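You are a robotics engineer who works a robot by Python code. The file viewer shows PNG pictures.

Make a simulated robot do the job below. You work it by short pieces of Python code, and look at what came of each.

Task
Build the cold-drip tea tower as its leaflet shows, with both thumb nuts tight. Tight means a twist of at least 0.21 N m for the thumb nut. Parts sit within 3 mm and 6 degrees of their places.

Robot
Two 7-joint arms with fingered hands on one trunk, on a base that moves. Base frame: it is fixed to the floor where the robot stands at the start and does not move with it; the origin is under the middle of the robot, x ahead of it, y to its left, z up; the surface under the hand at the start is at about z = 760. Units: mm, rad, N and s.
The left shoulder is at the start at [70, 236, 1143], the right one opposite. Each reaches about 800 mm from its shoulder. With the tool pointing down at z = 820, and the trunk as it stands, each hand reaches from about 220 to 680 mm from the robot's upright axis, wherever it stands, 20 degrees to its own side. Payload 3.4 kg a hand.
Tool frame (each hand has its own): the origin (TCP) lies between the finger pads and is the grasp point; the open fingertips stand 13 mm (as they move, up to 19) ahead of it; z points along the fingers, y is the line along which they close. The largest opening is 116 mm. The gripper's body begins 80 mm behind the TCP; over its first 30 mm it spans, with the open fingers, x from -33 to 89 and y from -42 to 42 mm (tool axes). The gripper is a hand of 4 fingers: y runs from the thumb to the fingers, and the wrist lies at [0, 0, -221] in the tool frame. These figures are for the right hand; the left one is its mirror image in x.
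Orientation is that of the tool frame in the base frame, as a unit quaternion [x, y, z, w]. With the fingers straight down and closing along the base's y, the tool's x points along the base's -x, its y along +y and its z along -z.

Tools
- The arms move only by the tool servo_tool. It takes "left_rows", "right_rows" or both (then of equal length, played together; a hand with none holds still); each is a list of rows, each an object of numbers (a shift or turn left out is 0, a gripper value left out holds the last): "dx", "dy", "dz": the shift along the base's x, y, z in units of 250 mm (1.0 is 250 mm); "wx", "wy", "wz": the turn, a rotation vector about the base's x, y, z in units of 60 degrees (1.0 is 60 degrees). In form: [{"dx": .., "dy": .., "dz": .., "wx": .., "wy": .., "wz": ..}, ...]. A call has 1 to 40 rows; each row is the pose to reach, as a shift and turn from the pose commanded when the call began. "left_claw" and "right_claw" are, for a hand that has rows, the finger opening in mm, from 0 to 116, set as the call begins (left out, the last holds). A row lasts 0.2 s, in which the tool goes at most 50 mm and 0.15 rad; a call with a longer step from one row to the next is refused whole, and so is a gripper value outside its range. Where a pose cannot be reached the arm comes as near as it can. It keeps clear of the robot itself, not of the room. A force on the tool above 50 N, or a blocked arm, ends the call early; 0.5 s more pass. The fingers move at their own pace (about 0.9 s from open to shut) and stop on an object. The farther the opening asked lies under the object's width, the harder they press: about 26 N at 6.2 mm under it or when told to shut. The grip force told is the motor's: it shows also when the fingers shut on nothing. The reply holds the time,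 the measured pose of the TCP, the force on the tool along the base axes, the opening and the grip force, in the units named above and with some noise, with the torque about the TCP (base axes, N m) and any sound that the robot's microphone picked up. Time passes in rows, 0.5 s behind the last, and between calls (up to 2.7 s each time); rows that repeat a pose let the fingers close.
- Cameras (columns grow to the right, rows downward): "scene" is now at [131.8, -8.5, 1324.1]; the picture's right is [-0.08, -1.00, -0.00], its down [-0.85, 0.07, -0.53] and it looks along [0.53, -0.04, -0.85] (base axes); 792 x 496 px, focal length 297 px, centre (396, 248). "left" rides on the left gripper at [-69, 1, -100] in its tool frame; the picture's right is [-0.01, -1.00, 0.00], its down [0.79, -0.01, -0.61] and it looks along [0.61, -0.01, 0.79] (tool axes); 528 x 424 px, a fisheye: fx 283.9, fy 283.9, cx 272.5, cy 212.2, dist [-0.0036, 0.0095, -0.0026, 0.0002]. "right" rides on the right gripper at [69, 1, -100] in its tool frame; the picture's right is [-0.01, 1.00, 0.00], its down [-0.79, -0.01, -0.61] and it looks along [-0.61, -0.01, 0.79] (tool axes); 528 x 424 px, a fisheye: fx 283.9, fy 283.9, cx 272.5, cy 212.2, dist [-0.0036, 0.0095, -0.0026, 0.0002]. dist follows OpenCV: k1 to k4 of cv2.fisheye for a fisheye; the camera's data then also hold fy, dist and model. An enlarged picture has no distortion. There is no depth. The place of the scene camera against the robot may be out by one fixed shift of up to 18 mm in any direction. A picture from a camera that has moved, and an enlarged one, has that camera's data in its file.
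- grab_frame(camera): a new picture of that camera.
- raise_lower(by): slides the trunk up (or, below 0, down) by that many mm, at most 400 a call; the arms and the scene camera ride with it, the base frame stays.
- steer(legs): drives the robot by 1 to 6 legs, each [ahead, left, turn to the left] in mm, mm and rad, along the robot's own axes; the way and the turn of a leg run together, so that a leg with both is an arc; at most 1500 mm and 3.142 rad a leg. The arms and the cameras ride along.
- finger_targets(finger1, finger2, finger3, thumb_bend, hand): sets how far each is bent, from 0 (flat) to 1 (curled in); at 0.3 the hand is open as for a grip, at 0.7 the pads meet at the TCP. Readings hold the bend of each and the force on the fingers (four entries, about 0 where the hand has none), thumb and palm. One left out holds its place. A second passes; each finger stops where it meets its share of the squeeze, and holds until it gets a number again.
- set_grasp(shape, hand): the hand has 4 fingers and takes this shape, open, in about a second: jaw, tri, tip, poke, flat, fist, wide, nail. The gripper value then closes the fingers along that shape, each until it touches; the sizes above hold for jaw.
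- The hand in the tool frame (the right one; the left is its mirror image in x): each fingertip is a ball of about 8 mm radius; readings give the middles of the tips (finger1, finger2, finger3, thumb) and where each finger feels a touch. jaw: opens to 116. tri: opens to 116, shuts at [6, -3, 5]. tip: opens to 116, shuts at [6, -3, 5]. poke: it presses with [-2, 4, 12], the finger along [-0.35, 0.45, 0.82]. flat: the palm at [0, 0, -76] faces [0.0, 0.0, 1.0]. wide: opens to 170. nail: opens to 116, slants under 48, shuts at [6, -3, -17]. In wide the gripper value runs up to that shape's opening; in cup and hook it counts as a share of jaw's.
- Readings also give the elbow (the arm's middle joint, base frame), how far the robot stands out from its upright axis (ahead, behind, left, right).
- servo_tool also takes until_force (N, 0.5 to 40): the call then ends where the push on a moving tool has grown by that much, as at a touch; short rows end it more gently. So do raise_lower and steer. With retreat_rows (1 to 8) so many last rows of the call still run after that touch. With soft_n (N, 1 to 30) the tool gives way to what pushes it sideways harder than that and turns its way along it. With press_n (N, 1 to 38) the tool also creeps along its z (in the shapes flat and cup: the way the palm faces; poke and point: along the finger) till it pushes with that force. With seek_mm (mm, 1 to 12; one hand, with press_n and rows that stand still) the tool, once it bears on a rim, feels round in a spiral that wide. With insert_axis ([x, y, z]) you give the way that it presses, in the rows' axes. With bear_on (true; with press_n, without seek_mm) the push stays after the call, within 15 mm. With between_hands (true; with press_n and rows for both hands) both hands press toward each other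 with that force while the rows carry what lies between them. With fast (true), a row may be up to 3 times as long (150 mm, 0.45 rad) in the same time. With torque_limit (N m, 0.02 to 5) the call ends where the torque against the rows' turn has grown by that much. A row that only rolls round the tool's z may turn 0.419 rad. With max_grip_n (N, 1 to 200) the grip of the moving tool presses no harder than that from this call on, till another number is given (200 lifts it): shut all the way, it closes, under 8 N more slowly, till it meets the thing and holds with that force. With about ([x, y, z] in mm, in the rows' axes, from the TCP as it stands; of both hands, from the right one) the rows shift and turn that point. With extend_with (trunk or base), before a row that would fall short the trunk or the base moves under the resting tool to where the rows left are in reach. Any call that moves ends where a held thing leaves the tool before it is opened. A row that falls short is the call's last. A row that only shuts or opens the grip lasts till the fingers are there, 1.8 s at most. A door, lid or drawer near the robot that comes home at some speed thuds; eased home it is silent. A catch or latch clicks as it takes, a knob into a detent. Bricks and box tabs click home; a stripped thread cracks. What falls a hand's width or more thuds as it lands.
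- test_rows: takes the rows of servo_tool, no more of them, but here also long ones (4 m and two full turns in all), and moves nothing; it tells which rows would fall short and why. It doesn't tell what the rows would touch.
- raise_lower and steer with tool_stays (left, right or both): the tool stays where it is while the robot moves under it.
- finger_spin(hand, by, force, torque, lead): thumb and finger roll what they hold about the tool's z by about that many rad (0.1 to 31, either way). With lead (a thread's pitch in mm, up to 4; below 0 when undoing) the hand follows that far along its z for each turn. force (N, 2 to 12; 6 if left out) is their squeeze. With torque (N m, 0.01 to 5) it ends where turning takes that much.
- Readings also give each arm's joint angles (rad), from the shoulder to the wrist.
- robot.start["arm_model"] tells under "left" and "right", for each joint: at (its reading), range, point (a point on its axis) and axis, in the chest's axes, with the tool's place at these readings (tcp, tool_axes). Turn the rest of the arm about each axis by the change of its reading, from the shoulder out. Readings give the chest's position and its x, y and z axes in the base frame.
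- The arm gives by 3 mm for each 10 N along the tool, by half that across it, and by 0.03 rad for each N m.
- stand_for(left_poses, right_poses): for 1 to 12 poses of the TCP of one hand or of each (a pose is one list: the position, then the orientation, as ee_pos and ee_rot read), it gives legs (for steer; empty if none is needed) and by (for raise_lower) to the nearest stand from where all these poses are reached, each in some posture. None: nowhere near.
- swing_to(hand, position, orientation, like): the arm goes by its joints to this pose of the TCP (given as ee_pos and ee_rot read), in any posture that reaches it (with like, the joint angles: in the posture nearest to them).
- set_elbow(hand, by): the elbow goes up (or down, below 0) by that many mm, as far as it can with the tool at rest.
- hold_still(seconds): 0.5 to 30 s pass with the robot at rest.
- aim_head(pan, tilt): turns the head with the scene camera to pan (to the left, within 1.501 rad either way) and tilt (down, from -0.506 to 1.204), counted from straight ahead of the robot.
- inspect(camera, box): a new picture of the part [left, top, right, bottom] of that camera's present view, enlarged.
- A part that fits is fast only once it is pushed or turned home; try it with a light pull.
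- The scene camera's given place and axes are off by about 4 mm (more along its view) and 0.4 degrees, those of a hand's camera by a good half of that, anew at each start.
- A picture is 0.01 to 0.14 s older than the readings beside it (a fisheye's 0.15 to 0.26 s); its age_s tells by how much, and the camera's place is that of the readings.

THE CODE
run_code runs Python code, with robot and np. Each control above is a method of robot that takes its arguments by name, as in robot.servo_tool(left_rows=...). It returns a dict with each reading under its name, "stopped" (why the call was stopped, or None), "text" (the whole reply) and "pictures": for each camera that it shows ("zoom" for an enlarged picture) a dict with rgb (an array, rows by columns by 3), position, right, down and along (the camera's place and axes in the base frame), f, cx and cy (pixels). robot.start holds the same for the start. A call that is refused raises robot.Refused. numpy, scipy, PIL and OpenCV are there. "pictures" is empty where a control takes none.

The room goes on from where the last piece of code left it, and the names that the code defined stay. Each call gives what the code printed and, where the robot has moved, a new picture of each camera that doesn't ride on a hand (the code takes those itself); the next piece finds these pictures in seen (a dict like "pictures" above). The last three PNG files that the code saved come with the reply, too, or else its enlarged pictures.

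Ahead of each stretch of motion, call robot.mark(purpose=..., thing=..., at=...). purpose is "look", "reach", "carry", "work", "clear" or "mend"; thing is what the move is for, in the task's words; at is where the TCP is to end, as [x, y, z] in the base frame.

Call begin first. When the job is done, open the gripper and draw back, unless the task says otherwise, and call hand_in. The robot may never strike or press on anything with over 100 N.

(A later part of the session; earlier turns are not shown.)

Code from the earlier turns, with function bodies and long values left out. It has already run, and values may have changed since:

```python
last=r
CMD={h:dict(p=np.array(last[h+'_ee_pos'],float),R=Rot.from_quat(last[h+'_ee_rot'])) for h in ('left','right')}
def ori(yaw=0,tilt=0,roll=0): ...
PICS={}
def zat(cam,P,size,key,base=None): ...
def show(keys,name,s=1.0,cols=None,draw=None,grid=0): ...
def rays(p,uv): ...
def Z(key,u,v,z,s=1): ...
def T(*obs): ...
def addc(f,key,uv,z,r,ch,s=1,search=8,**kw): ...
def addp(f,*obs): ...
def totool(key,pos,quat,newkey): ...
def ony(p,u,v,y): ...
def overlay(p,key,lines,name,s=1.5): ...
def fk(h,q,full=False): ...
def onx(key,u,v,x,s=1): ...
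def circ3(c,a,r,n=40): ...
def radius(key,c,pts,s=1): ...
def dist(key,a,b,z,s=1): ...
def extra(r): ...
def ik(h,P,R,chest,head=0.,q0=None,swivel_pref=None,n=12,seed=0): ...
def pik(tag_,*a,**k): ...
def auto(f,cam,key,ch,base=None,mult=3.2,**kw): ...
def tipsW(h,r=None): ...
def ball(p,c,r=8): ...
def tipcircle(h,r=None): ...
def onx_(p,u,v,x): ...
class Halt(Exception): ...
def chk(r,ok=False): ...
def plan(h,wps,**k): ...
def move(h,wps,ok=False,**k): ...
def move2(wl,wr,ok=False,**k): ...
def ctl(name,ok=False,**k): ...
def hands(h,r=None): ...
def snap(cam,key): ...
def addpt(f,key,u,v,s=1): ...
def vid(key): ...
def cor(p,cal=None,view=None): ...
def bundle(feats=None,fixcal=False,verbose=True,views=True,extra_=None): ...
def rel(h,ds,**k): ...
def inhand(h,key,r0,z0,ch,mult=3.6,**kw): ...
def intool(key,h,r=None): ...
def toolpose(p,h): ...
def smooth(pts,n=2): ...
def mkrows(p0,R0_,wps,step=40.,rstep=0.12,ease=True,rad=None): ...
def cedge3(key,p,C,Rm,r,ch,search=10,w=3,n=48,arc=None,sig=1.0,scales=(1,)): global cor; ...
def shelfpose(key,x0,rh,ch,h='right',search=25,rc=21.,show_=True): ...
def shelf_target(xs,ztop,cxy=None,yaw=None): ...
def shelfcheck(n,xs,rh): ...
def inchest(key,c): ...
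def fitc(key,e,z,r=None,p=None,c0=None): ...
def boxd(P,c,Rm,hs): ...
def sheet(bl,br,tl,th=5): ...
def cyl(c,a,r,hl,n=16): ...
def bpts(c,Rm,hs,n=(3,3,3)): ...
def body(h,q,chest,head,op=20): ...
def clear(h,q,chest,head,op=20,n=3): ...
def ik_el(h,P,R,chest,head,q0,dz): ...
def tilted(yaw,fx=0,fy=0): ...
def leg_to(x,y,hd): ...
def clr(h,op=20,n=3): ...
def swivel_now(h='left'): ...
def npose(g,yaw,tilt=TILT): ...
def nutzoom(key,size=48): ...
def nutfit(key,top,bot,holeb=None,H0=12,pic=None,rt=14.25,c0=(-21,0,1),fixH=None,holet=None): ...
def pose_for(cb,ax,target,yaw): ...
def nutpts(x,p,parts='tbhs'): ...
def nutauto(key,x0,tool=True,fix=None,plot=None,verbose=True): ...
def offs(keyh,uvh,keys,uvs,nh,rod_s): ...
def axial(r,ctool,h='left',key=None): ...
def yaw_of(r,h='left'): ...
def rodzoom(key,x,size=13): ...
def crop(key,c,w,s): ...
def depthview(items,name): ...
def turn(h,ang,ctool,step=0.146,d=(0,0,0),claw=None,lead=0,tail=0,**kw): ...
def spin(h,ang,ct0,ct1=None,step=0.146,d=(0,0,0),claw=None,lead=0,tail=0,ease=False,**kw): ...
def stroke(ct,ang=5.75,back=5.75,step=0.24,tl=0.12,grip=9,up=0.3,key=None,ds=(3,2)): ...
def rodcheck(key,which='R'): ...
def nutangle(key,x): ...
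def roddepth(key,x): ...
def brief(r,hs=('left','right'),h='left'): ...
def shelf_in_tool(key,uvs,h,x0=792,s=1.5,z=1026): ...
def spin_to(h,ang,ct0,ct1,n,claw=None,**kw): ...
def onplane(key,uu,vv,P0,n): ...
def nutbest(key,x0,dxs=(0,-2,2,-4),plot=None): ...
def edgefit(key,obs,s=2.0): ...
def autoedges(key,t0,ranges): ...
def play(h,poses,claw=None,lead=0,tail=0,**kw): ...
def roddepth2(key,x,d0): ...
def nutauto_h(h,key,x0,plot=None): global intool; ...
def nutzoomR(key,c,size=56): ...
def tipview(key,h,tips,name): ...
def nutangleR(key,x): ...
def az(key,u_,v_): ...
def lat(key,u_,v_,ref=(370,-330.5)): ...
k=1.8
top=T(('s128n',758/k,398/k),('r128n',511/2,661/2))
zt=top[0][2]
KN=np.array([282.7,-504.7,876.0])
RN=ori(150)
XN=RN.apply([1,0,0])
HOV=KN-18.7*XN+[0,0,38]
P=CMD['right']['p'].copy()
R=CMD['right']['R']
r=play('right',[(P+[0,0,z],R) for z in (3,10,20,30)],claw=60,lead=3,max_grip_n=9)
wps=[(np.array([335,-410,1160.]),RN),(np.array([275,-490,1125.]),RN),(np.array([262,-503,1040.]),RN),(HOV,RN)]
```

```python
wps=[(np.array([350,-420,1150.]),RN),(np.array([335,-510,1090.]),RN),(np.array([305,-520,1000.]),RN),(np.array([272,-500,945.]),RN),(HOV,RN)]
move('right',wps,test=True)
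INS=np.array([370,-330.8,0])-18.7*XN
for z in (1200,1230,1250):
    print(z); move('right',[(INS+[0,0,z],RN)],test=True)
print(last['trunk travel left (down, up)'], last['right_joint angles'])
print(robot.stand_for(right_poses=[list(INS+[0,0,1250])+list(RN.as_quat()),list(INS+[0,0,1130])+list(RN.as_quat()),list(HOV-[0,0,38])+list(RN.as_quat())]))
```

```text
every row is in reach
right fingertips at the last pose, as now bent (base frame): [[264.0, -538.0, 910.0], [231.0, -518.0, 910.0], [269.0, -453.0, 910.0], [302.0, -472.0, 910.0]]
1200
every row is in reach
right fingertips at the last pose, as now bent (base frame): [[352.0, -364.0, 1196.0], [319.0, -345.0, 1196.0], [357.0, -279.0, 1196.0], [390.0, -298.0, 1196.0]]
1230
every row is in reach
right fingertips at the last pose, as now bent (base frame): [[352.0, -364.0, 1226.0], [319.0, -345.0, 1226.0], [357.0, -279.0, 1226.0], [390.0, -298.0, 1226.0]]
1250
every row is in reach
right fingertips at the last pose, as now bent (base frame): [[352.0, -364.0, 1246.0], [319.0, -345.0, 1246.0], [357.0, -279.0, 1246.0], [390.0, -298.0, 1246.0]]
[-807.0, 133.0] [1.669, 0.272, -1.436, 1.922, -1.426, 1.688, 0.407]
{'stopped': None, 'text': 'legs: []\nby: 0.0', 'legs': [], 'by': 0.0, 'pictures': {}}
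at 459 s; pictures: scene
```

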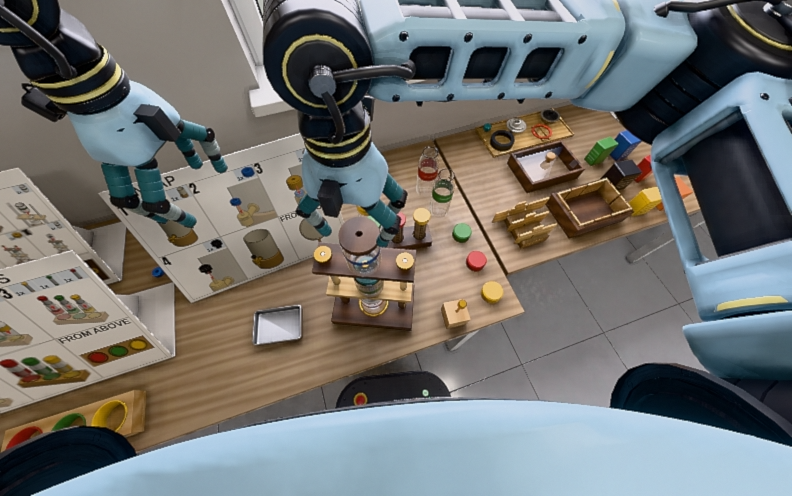

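```python
robot.mark(purpose="reach",thing="brass needle",at=list(np.round(HOV-[0,0,38],1)))
wps=[(np.array([352,-420,1150.]),RN),(np.array([337,-512,1090.]),RN),(np.array([305,-522,1000.]),RN),(np.array([272,-501,945.]),RN),(HOV,RN)]
r=move('right',wps,claw=40,step=38)
zat('right',KN,70,'r130n'); zat('scene',KN,110,'s130n')
snap('right','r130')
show(['r130n'],'a.png',2,grid=100); show(['s130n'],'b.png',1.5,grid=75); show(['r130'],'c.png',2)
print(last['right_fingertips'])
```

```text
t 462.2 stopped: None
  right pos [265.7, -495.1, 914.3] rot [0.966, -0.258, 0.0, -0.001] F [0.0, 0.3, -0.1] T [0.01, 0.0, 0.0] w 41.6 ff [0.0, 0.0, 0.1, 0.1, 0.0, 0.1] elbow [157.1, -767.0, 1221.2]
  base [31.7, -283.4, -0.212] chest [36.0, -281.1, 1303.6]
   > right joints allow a turn about the tool's z of: [2.967, -3.491]
   > right joints allow a turn about the tool's z of: [2.967, -3.491]
[[19.3, 28.4, 5.6], [-18.8, 27.8, 3.9], [-19.3, -27.9, 5.6], [19.2, -28.1, 3.9]]
at 462 s; pictures: scene, a.png, b.png, c.png
```

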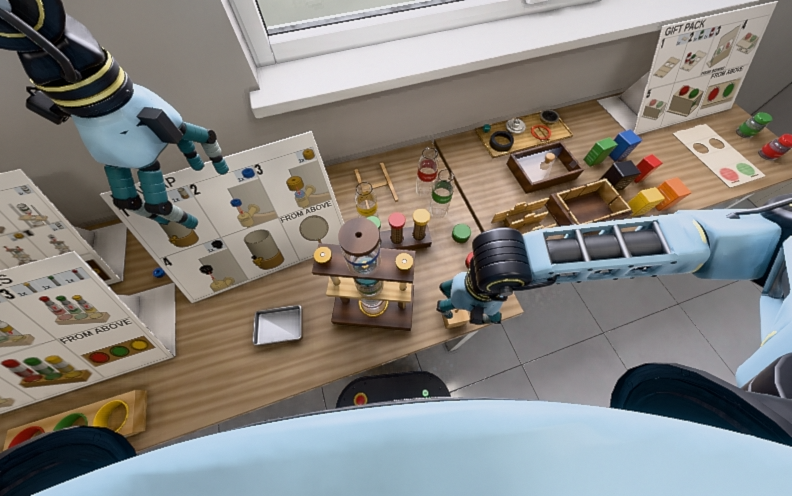

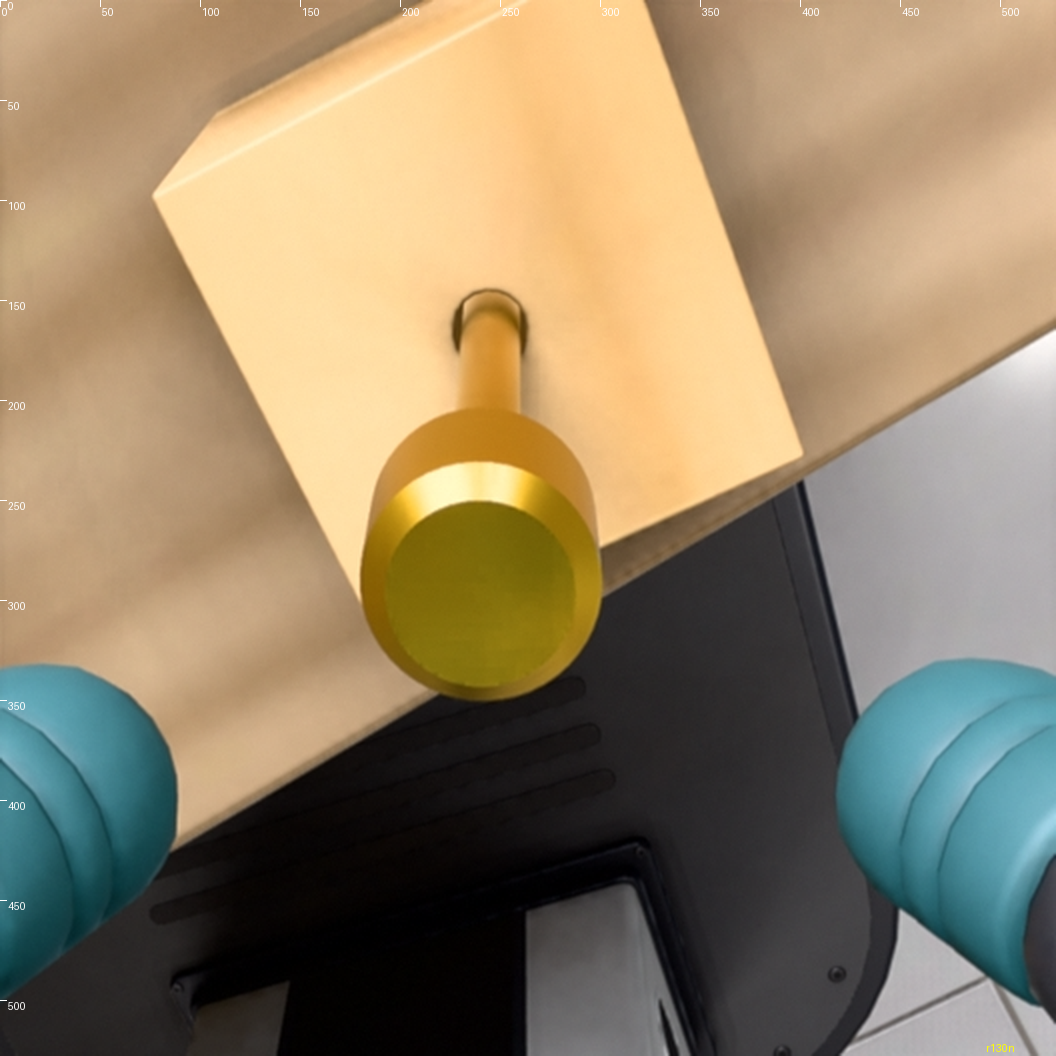

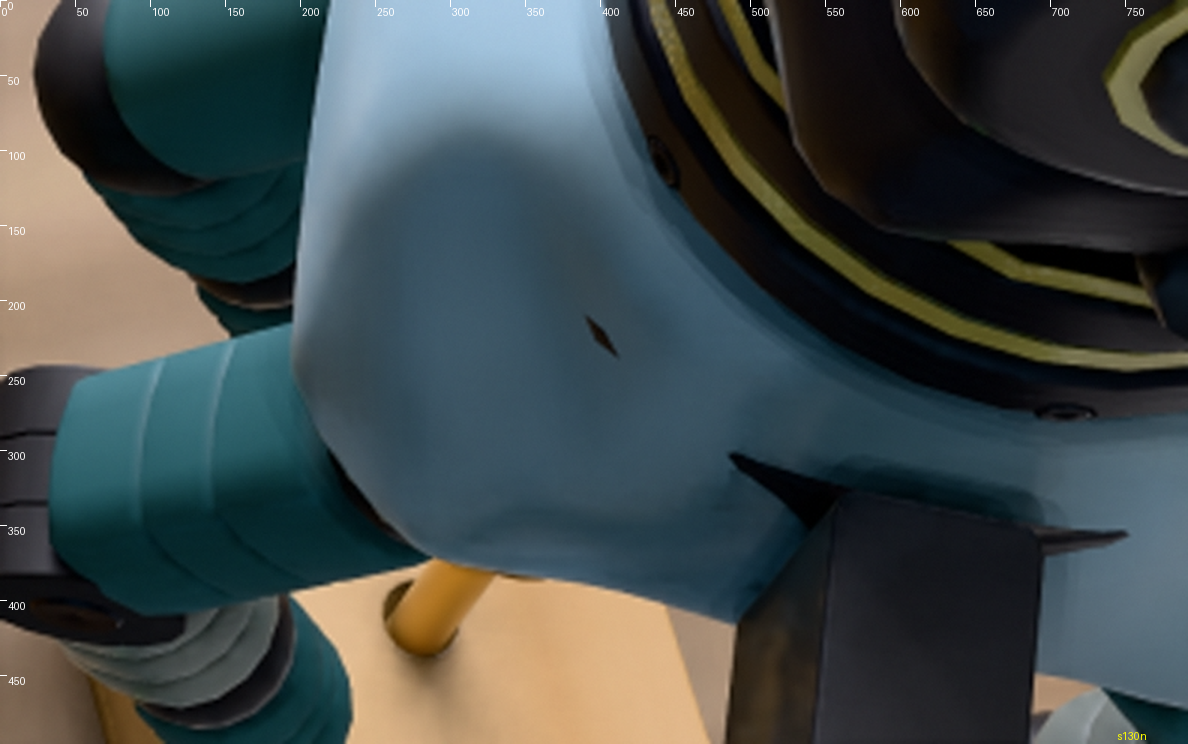

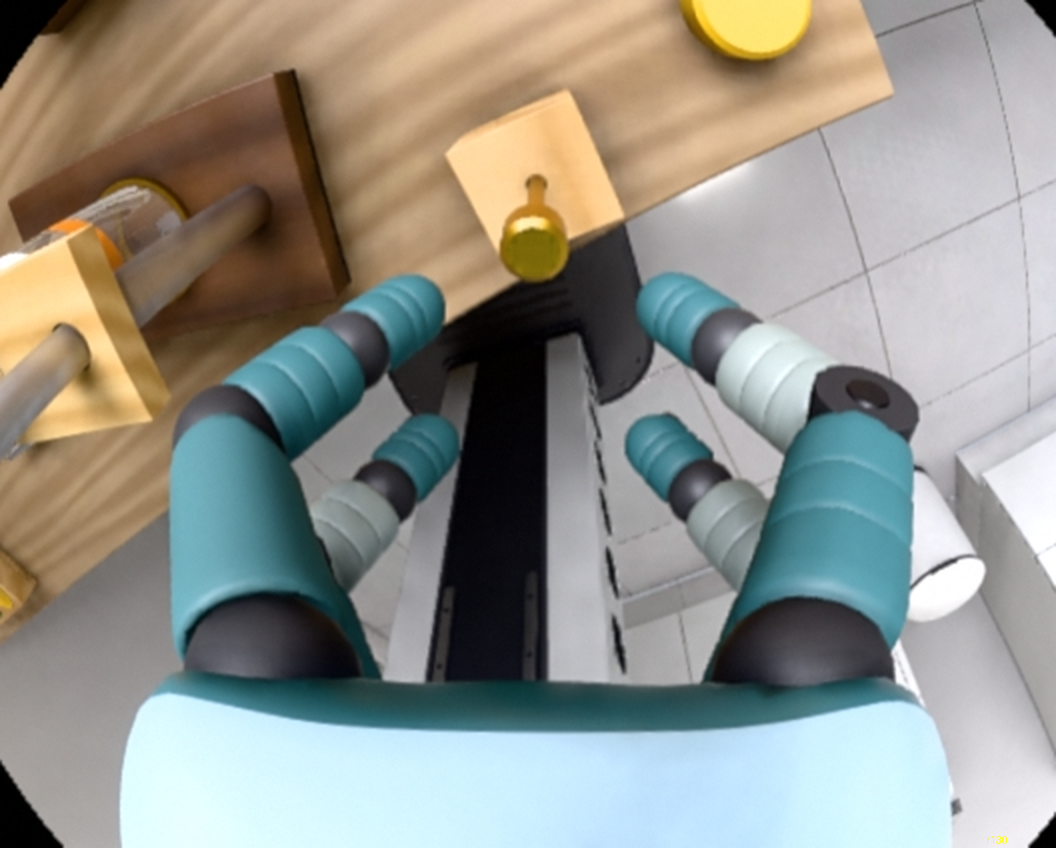

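```python
print(T(('r130n',480.5/2-.25,593/2-.25),('r128n',511/2,661/2)), T(('r130n',480.5/2-.25,593/2-.25),('s128n',758/1.8,398/1.8)))
p=intool('r130n','right')
pts=np.array([[385,595],[576,595],[480,501],[480,686]])/2-.25
for zt in (36,38,40):
    o,d=rays(p,pts); X=o+d*((zt-o[2])/d[:,2])[:,None]; print(zt,X[:,:2].mean(0),np.linalg.norm(X[0]-X[1]),np.linalg.norm(X[2]-X[3]))
pts2=np.array([[360,582],[602,582],[480,461],[480,702]])/2-.25
for zt in (38,40,42):
    o,d=rays(p,pts2); X=o+d*((zt-o[2])/d[:,2])[:,None]; print('outer',zt,X[:,:2].mean(0),np.linalg.norm(X[0]-X[1]),np.linalg.norm(X[2]-X[3]))
# finger tips seen
for nm,(a,b) in dict(thumb=(178,795),f1=(836,795)).items():
    o,d=rays(p,np.array([[a,b]])/2-.25); X=o+d*((5-o[2])/d[:,2])[:,None]; print(nm,X)
o,d=rays(p,np.array([[487,407],[490,327]])/2-.25); print(o,d/d[:,2:])
print(toolpose(PICS['r130n'],'right'))
```

```text
(array([ 285.06, -502.15,  882.02]), [0.3, 0.3]) (array([ 282.97, -502.57,  879.51]), [1.4, 1.4])
36 [18.6  -2.24] 14.05447041989527 13.816407576043828
38 [17.88 -2.29] 14.256929914779331 14.015437693535722
40 [17.15 -2.34] 14.459389409663391 14.214467811027609
outer 38 [18.75 -2.25] 17.988798956045965 18.129265348355904
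outer 40 [18.04 -2.3 ] 18.24425389423968 18.38671501858556
outer 42 [17.33 -2.35] 18.499708832433384 18.644164688815202
thumb [[ 17.62 -20.23   5.  ]]
f1 [[17.27 19.96  5.  ]]
[  68.83    1.06 -102.84] [[-0.27 -0.02  1.  ]
 [-0.23 -0.02  1.  ]]
(array([ 266.35, -493.96,  914.47]), array([[ 0.87, -0.5 , -0.  ],
       [-0.5 , -0.87,  0.  ],
       [-0.  , -0.  , -1.  ]]))
at 462 s; pictures: none, as the robot has not moved
```

```python
r=rel('right',[(0.95,2.05,-15),(0.95,2.05,-36.5)],step=12,until_force=3,ok=True)
tp=np.array(last['right_ee_pos']); zat('right',tp+18.7*XN,60,'r131n'); zat('scene',KN,110,'s131n')
show(['r131n'],'a.png',2,grid=100); show(['s131n'],'b.png',1.5,grid=75)
```

```text
t 464.2 stopped: None
  right pos [267.4, -492.8, 877.2] rot [0.966, -0.258, 0.0, 0.0] F [0.3, 0.1, -0.5] T [0.01, -0.02, 0.0] w 41.6 ff [0.1, 0.1, 0.0, 0.0, 0.1, 0.1] elbow [164.1, -758.7, 1205.7]
  base [31.7, -283.4, -0.212] chest [34.1, -281.1, 1301.6]
   > right joints allow a turn about the tool's z of: [2.967, -3.491]
   > right joints allow a turn about the tool's z of: [2.967, -3.491]
at 464 s; pictures: scene, a.png, b.png
```

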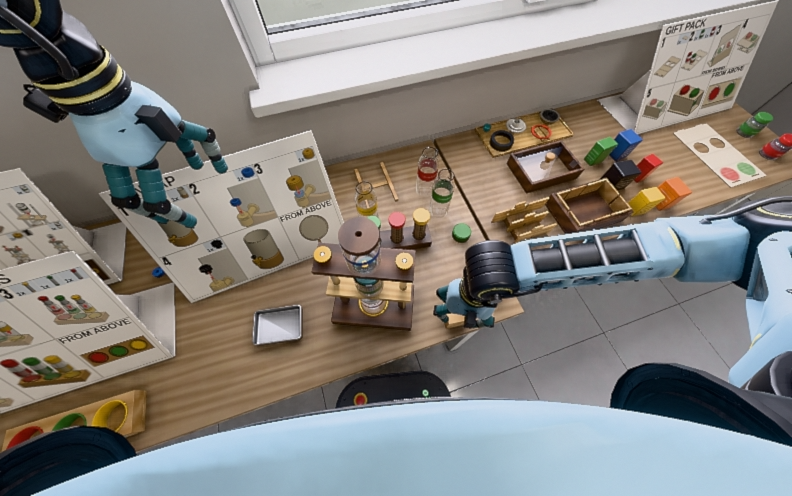

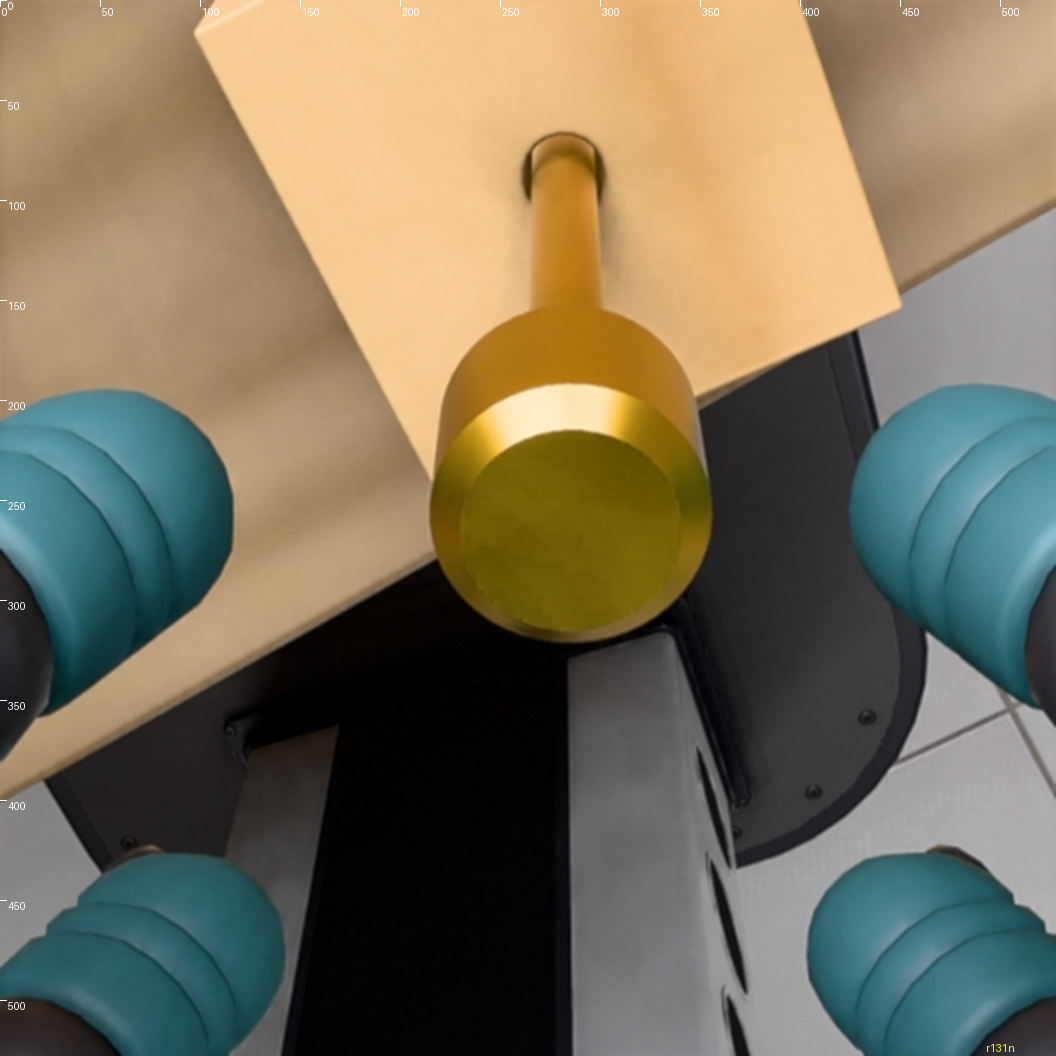

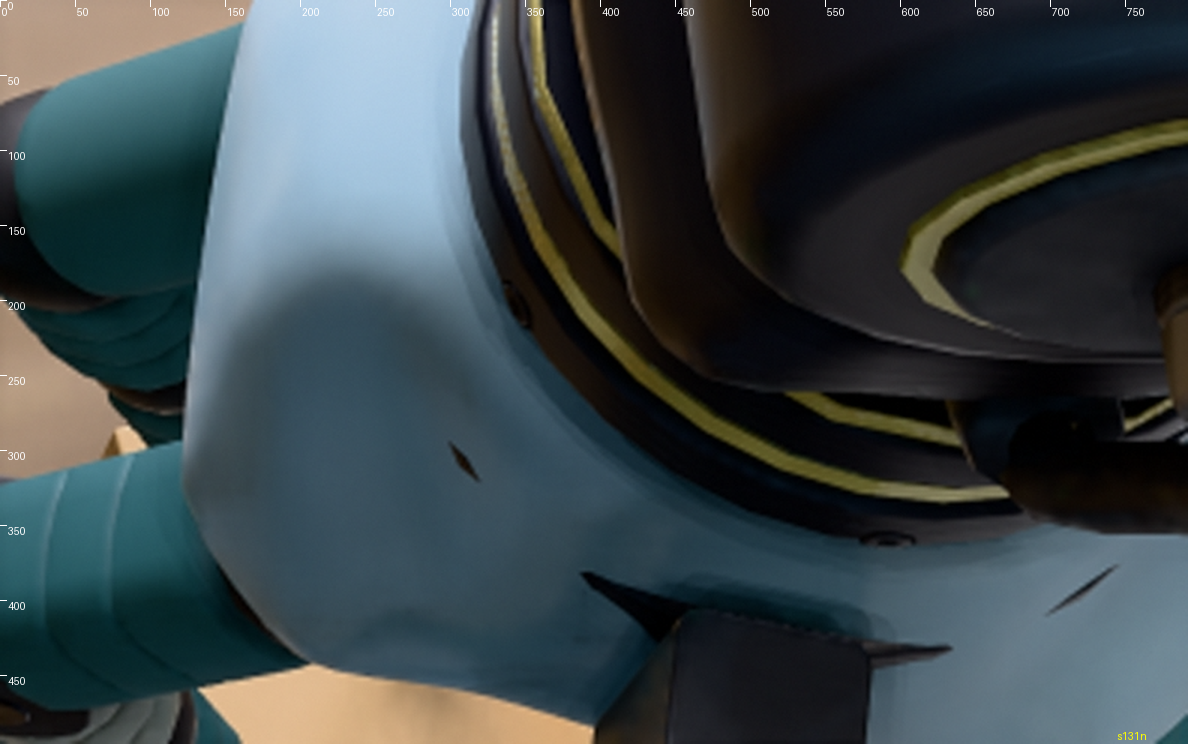

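```python
def knobfit(key,pts,r=7.0):
    p=intool(key,'right'); o,d=rays(p,np.array(pts,float)/2-.25)
    best=None
    for zt in np.arange(-10,45,.1):
        X=o+d*((zt-o[2])/d[:,2])[:,None]; D=(np.linalg.norm(X[0]-X[1])+np.linalg.norm(X[2]-X[3]))/4
        if best is None or abs(D-r)<best[0]: best=(abs(D-r),zt,(X[2,0]+X[3,0])/2,(X[0,1]+X[1,1])/2)
    return np.round([best[2],best[3],best[1]],2)
print(knobfit('r131n',[[461,532],[681,532],[571,429],[571,631]]), knobfit('r131n',[[430,515],[712,515],[571,383],[571,643]],9))
print(knobfit('r130n',[[385,595],[576,595],[480,501],[480,686]]), knobfit('r130n',[[360,582],[602,582],[480,461],[480,702]],9))
print(toolpose(PICS['r131n'],'right')[0], T(('r131n',571/2-.25,532/2-.25),('r130n',480.5/2-.25,593/2-.25)))
p=intool('r131n','right')
for nm,(a,b) in dict(thumb=(234,520),f1=(850,515),thumb_front=(100,389),f1_front=(975,384),knobbottom=(568,303)).items():
    o,d=rays(p,np.array([[a,b]])/2-.25); print(nm,[np.round((o+d*((z-o[2])/d[:,2])[:,None])[0],1) for z in (0,5,10,14)])
print(CMD['right']['p'])
```

```text
[17.67  1.75  1.3 ] [18.15  1.76  2.4 ]
[18.34 -2.24 36.6 ] [18.77 -2.2  37.5 ]
[ 267.64 -493.97  876.96] (array([ 281.85, -502.17,  873.82]), [1.8, 1.8])
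thumb [array([ 19.4, -19.3,   0. ]), array([ 17. , -20.3,   5. ]), array([ 14.6, -21.3,  10. ]), array([ 12.7, -22.1,  14. ])]
f1 [array([19.4, 19.1,  0. ]), array([17., 20.,  5.]), array([14.6, 20.9, 10. ]), array([12.7, 21.6, 14. ])]
thumb_front [array([ 28. , -26.3,   0. ]), array([ 26. , -27.6,   5. ]), array([ 24. , -28.9,  10. ]), array([ 22.4, -30. ,  14. ])]
f1_front [array([27.8, 25.8,  0. ]), array([25.8, 27. ,  5. ]), array([23.8, 28.2, 10. ]), array([22.3, 29.2, 14. ])]
knobbottom [array([32.9,  1.6,  0. ]), array([31.2,  1.6,  5. ]), array([29.4,  1.7, 10. ]), array([28. ,  1.7, 14. ])]
[ 267.46 -493.3   877.5 ]
at 464 s; pictures: none, as the robot has not moved
```

```python
P=CMD['right']['p'].copy()
r=play('right',[(P+[-1.2,-1.1,-1.7],RN)],claw=26,tail=1,max_grip_n=8)
print(r['stopped'],last['right_ee_pos'],last['right_grip_width'],last['right_fingertips'],last['right_finger forces'])
tp=np.array(last['right_ee_pos']); zat('right',tp+18.7*XN,60,'r132n')
show(['r132n'],'a.png',2,grid=100)
```

```text
None [267.0, -495.7, 876.1] 28.0 [[18.1, 20.1, 3.8], [-18.6, 21.2, 4.1], [-19.5, -19.6, 3.9], [19.8, -21.6, 3.9]] [0.0, 0.0, 0.0, 0.1, 0.1, 0.0]
at 465 s; pictures: scene, a.png
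```

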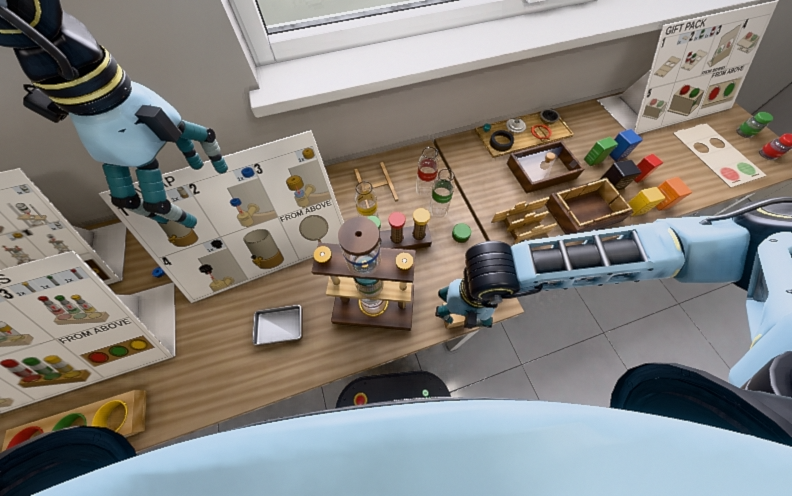

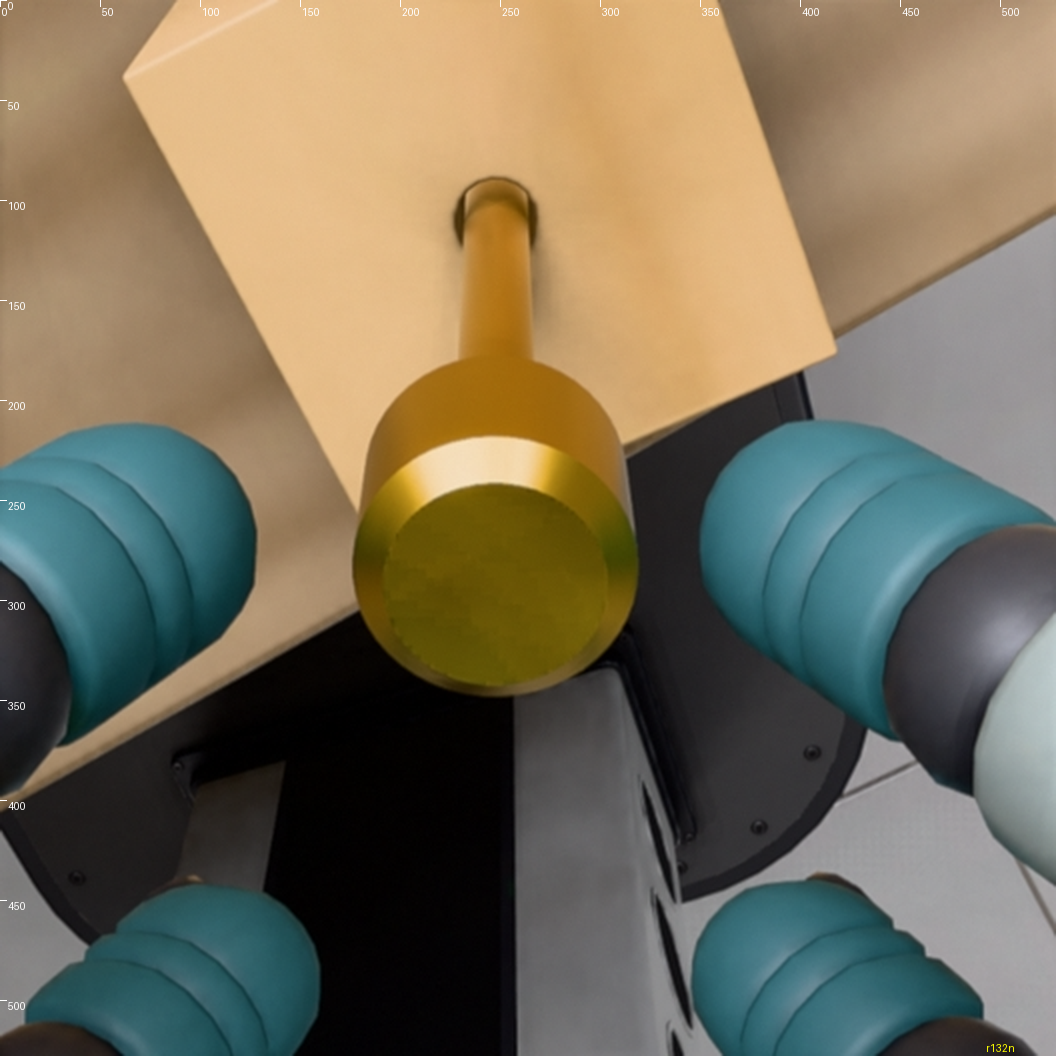

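```python
print(knobfit('r132n',[[384,586],[608,586],[496,483],[496,686]]), knobfit('r132n',[[353,570],[638,570],[496,436],[496,697]],9))
p=intool('r132n','right')
for nm,(a,b) in dict(thumb=(257,545),f1=(700,545),thumb_front=(135,423),f1_front=(822,420),thumb_far=(320,980),f2=(692,982),tf_front=(215,884),f2_front=(812,880)).items():
    o,d=rays(p,np.array([[a,b]])/2-.25); print(nm,[np.round((o+d*((z-o[2])/d[:,2])[:,None])[0],1) for z in (0,2,4,8)])
print(toolpose(PICS['r132n'],'right')[0])
```

```text
[17.72  0.25 -1.8 ] [18.04  0.22 -0.3 ]
thumb [array([ 19.9, -14.7,   0. ]), array([ 19., -15.,   2.]), array([ 18. , -15.3,   4. ]), array([ 16.1, -15.9,   8. ])]
f1 [array([19.7, 13.1,  0. ]), array([18.7, 13.3,  2. ]), array([17.8, 13.5,  4. ]), array([15.9, 14. ,  8. ])]
thumb_front [array([ 27.9, -21.3,   0. ]), array([ 27.1, -21.7,   2. ]), array([ 26.3, -22.2,   4. ]), array([ 24.7, -23. ,   8. ])]
f1_front [array([27.8, 19.9,  0. ]), array([27. , 20.3,  2. ]), array([26.2, 20.6,  4. ]), array([24.6, 21.4,  8. ])]
thumb_far [array([-15.3, -13.3,   0. ]), array([-16.9, -13.5,   2. ]), array([-18.6, -13.8,   4. ]), array([-21.9, -14.4,   8. ])]
f2 [array([-15.8,  14.5,   0. ]), array([-17.4,  14.8,   2. ]), array([-19.,  15.,   4.]), array([-22.3,  15.6,   8. ])]
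tf_front [array([ -6.4, -20.2,   0. ]), array([ -7.8, -20.6,   2. ]), array([ -9.3, -21. ,   4. ]), array([-12.2, -21.8,   8. ])]
f2_front [array([-6.4, 22.6,  0. ]), array([-7.9, 23. ,  2. ]), array([-9.3, 23.4,  4. ]), array([-12.2,  24.3,   8. ])]
[ 267.31 -493.54  876.33]
at 465 s; pictures: none, as the robot has not moved
```

```python
P=CMD['right']['p'].copy()
r=play('right',[(P,RN)],claw=6,tail=6,max_grip_n=6)
print(r['stopped'],last['right_ee_pos'],last['right_grip_width'],last['right_fingertips'],last['right_finger forces'],last['right_wrist_force'])
tp=np.array(last['right_ee_pos']); zat('right',tp+18.7*XN,60,'r133n')
show(['r133n'],'a.png',2,grid=100)
```

```text
None [267.1, -494.2, 875.2] 10.9 [[19.3, 15.2, 4.2], [-19.6, 5.6, 1.7], [-19.3, -8.7, 2.2], [18.7, -13.5, 5.1]] [7.2, 0.0, 0.1, 0.0, 7.1, 0.0] [-0.4, 0.4, -1.0]
at 467 s; pictures: scene, a.png
```

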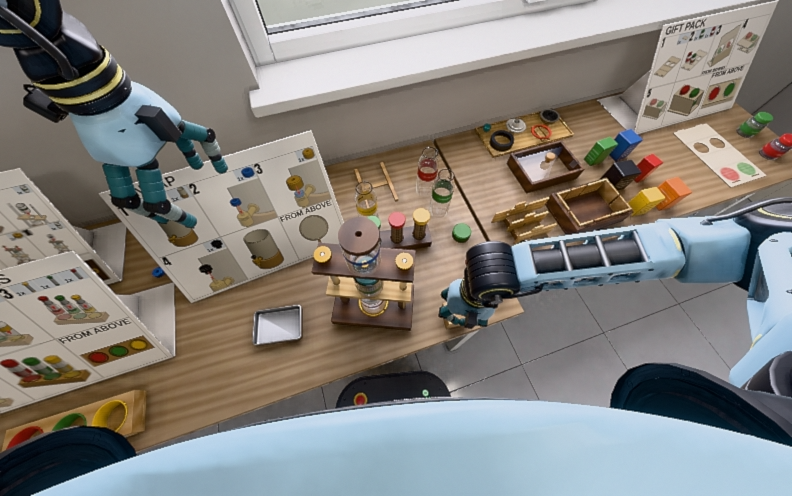

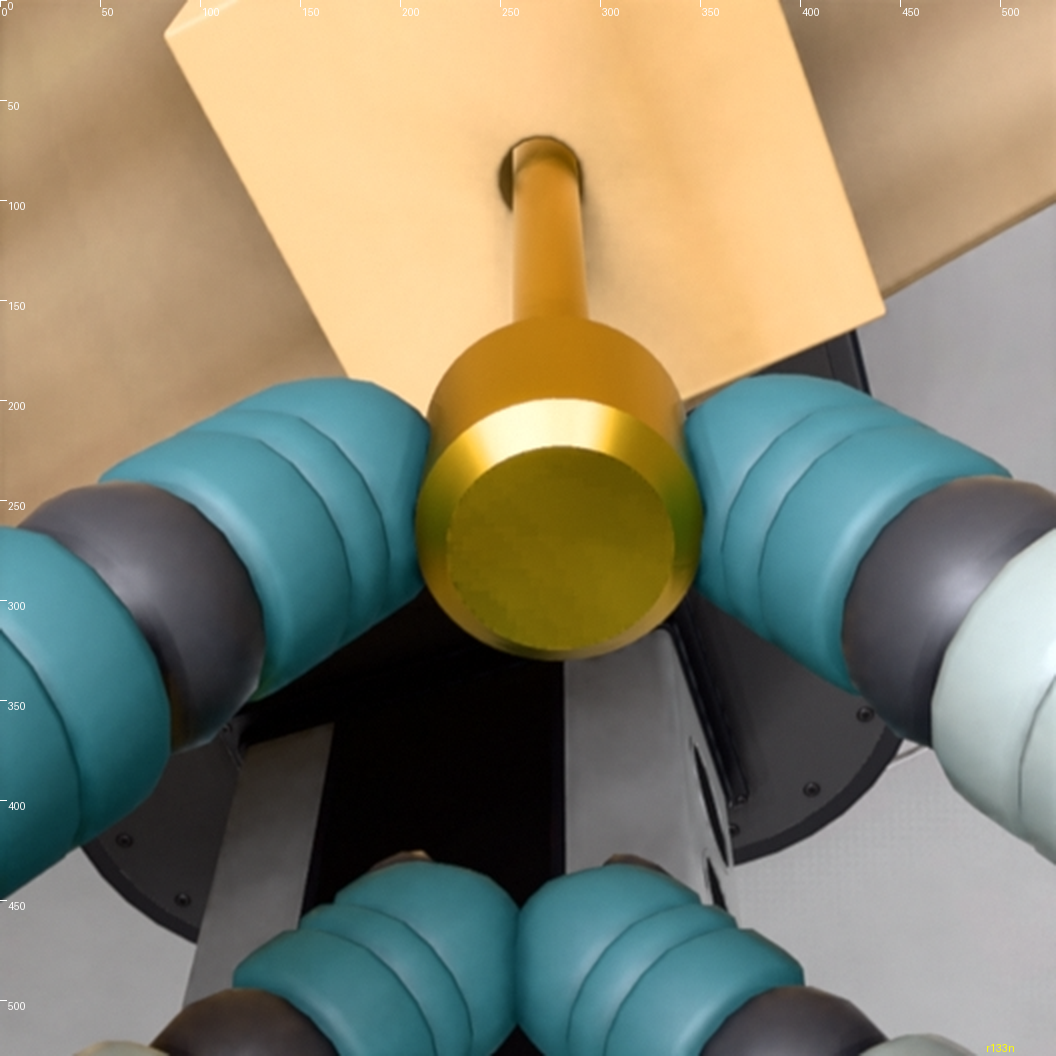

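```python
robot.mark(purpose="carry",thing="brass needle",at=[353.8,-321.5,1131])
r=rel('right',[(0,0,68)],step=12)
print(last['right_fingertips'],last['right_finger forces'])
tp=np.array(last['right_ee_pos']); zat('right',tp+18.7*XN-[0,0,25],80,'r134n'); zat('scene',tp+18.7*XN-[0,0,90],130,'s134n'); zat('left',tp+18.7*XN-[0,0,60],200,'l134n')
show(['r134n'],'a.png',2,grid=100); show(['s134n'],'b.png',1.5,grid=75); show(['l134n'],'c.png',1.5,grid=75)
```

```text
t 468.8 stopped: None
  right pos [265.7, -493.9, 943.9] rot [0.966, -0.258, 0.0, -0.001] F [-0.8, -0.1, -0.7] T [0.03, 0.02, 0.01] w 10.1 ff [6.3, 0.1, 0.1, 0.0, 6.4, 0.1] elbow [157.1, -767.6, 1228.7]
  base [31.7, -283.4, -0.212] chest [34.1, -281.1, 1301.6]
   > right joints allow a turn about the tool's z of: [3.316, -3.491]
   > right joints allow a turn about the tool's z of: [3.316, -3.491]
[[19.3, 15.2, 4.2], [-19.6, 5.6, 1.7], [-19.3, -8.7, 2.2], [19.0, -13.8, 5.4]] [6.3, 0.1, 0.1, 0.0, 6.4, 0.1]
at 469 s; pictures: scene, a.png, b.png, c.png
```

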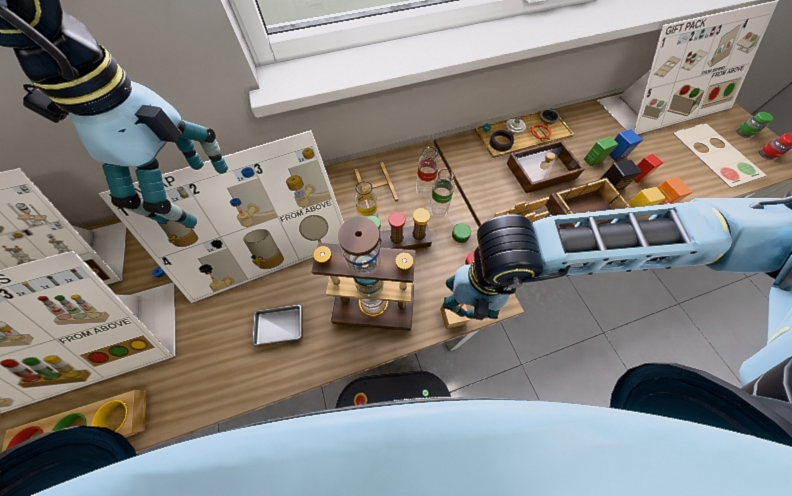

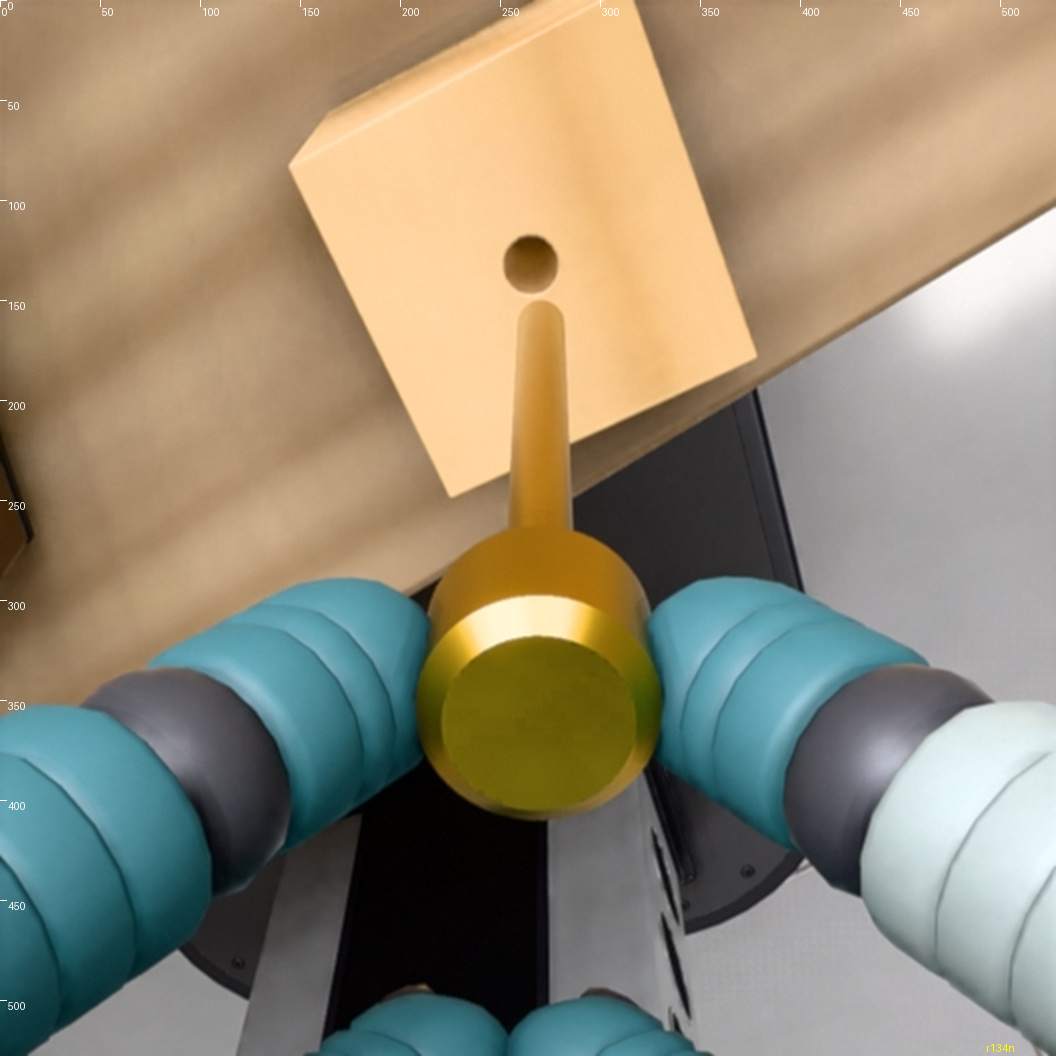

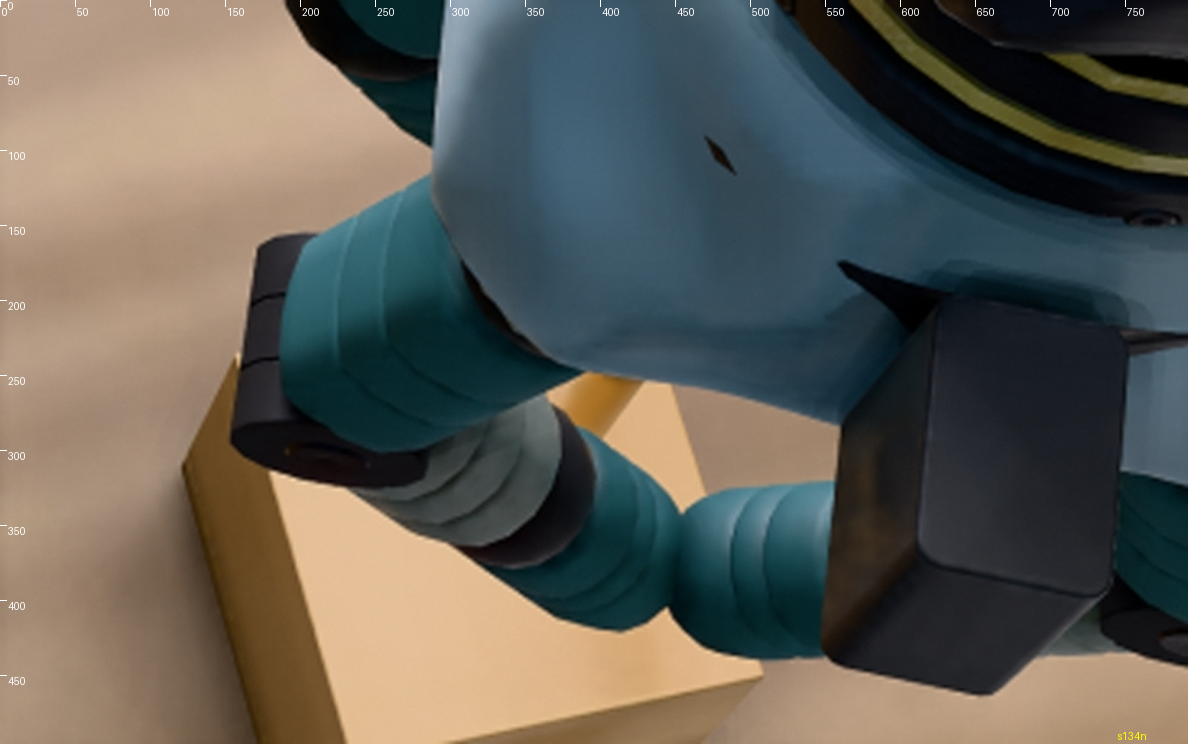

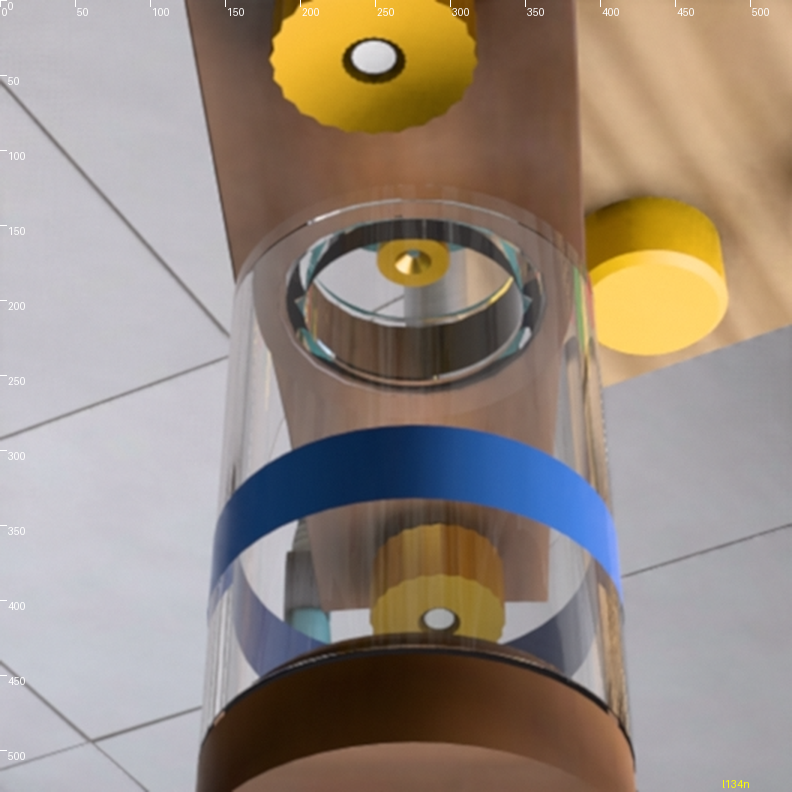

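```python
print(knobfit('r134n',[[442,726],[637,726],[539,636],[539,811]]))
p=intool('r134n','right'); o,d=rays(p,np.array([[518,325],[564,325],[541,323],[510,520],[573,520]])/2-.25)
for z in (100,106,112): X=o+d*((z-o[2])/d[:,2])[:,None]; print(z,X[2],np.linalg.norm(X[0]-X[1]))
HOLE2=np.array([370,-330.9,1118.6])
TOP=np.array([370.4,-331.3,1250])-17.7*XN-0.8*RN.apply([0,1,0])
print(TOP)
wps=[(np.array([300,-520,1000.]),RN),(np.array([340,-525,1080.]),RN),(np.array([355,-505,1170.]),RN),(np.array([357,-460,1240.]),RN),(np.array([356,-385,1258.]),RN),(TOP,RN)]
r=move('right',wps,test=True,step=32)
```

```text
[17.93  0.76 -2.4 ]
100 [ 21.26   1.09 100.  ] 5.710356484206746
106 [ 19.85   1.09 106.  ] 5.879270828619738
112 [ 18.45   1.09 112.  ] 6.048185173032731
[ 355.47 -321.76 1250.  ]
every row is in reach
right fingertips at the last pose, as now bent (base frame): [[364.0, -345.0, 1245.0], [337.0, -316.0, 1248.0], [344.0, -304.0, 1248.0], [379.0, -319.0, 1245.0]]
at 469 s; pictures: scene
```

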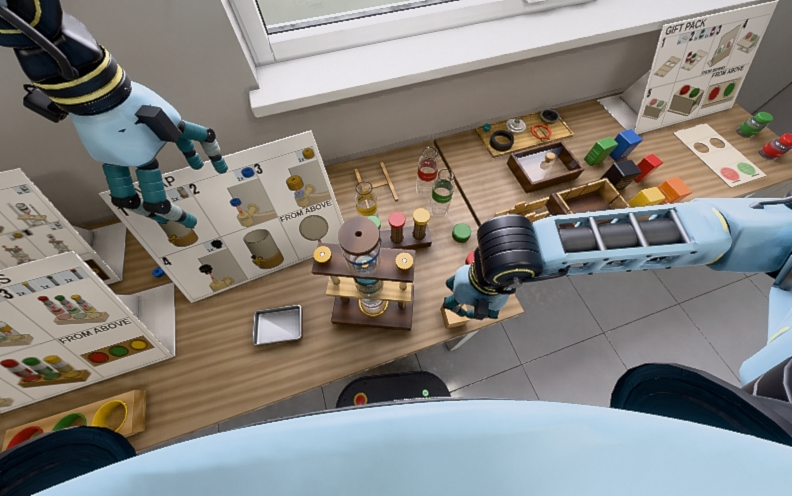

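```python
r=move('right',wps,step=32)
print(last['right_fingertips'],last['right_finger forces'],last['right_joint angles'])
tp=np.array(last['right_ee_pos']); zat('right',tp+18.7*XN-[0,0,35],80,'r135n'); zat('scene',(370,-331,1150),110,'s135n'); zat('left',(372.5,-330.5,1135),80,'l135n')
show(['r135n'],'a.png',2,grid=100); show(['s135n'],'b.png',1.8,grid=90); show(['l135n'],'c.png',2,grid=100)
```

```text
t 473.7 stopped: None
  right pos [355.9, -321.7, 1250.5] rot [0.966, -0.258, -0.001, 0.0] F [0.8, -0.9, 0.7] T [0.01, 0.02, 0.0] w 10.1 ff [6.4, 0.0, 0.1, 0.1, 6.3, 0.0] elbow [287.2, -614.3, 1416.5]
  base [31.7, -283.4, -0.212] chest [34.3, -279.9, 1298.4]
   > right joints allow a turn about the tool's z of: [3.316, -3.491]
   > right joints allow a turn about the tool's z of: [3.316, -3.491]
[[18.9, 15.7, 5.0], [-19.6, 5.6, 1.7], [-19.3, -8.7, 2.2], [19.0, -13.8, 5.4]] [6.4, 0.0, 0.1, 0.1, 6.3, 0.0] [1.99, 0.237, -1.401, 1.806, -1.107, 1.721, 0.38]
at 474 s; pictures: scene, a.png, b.png, c.png
```

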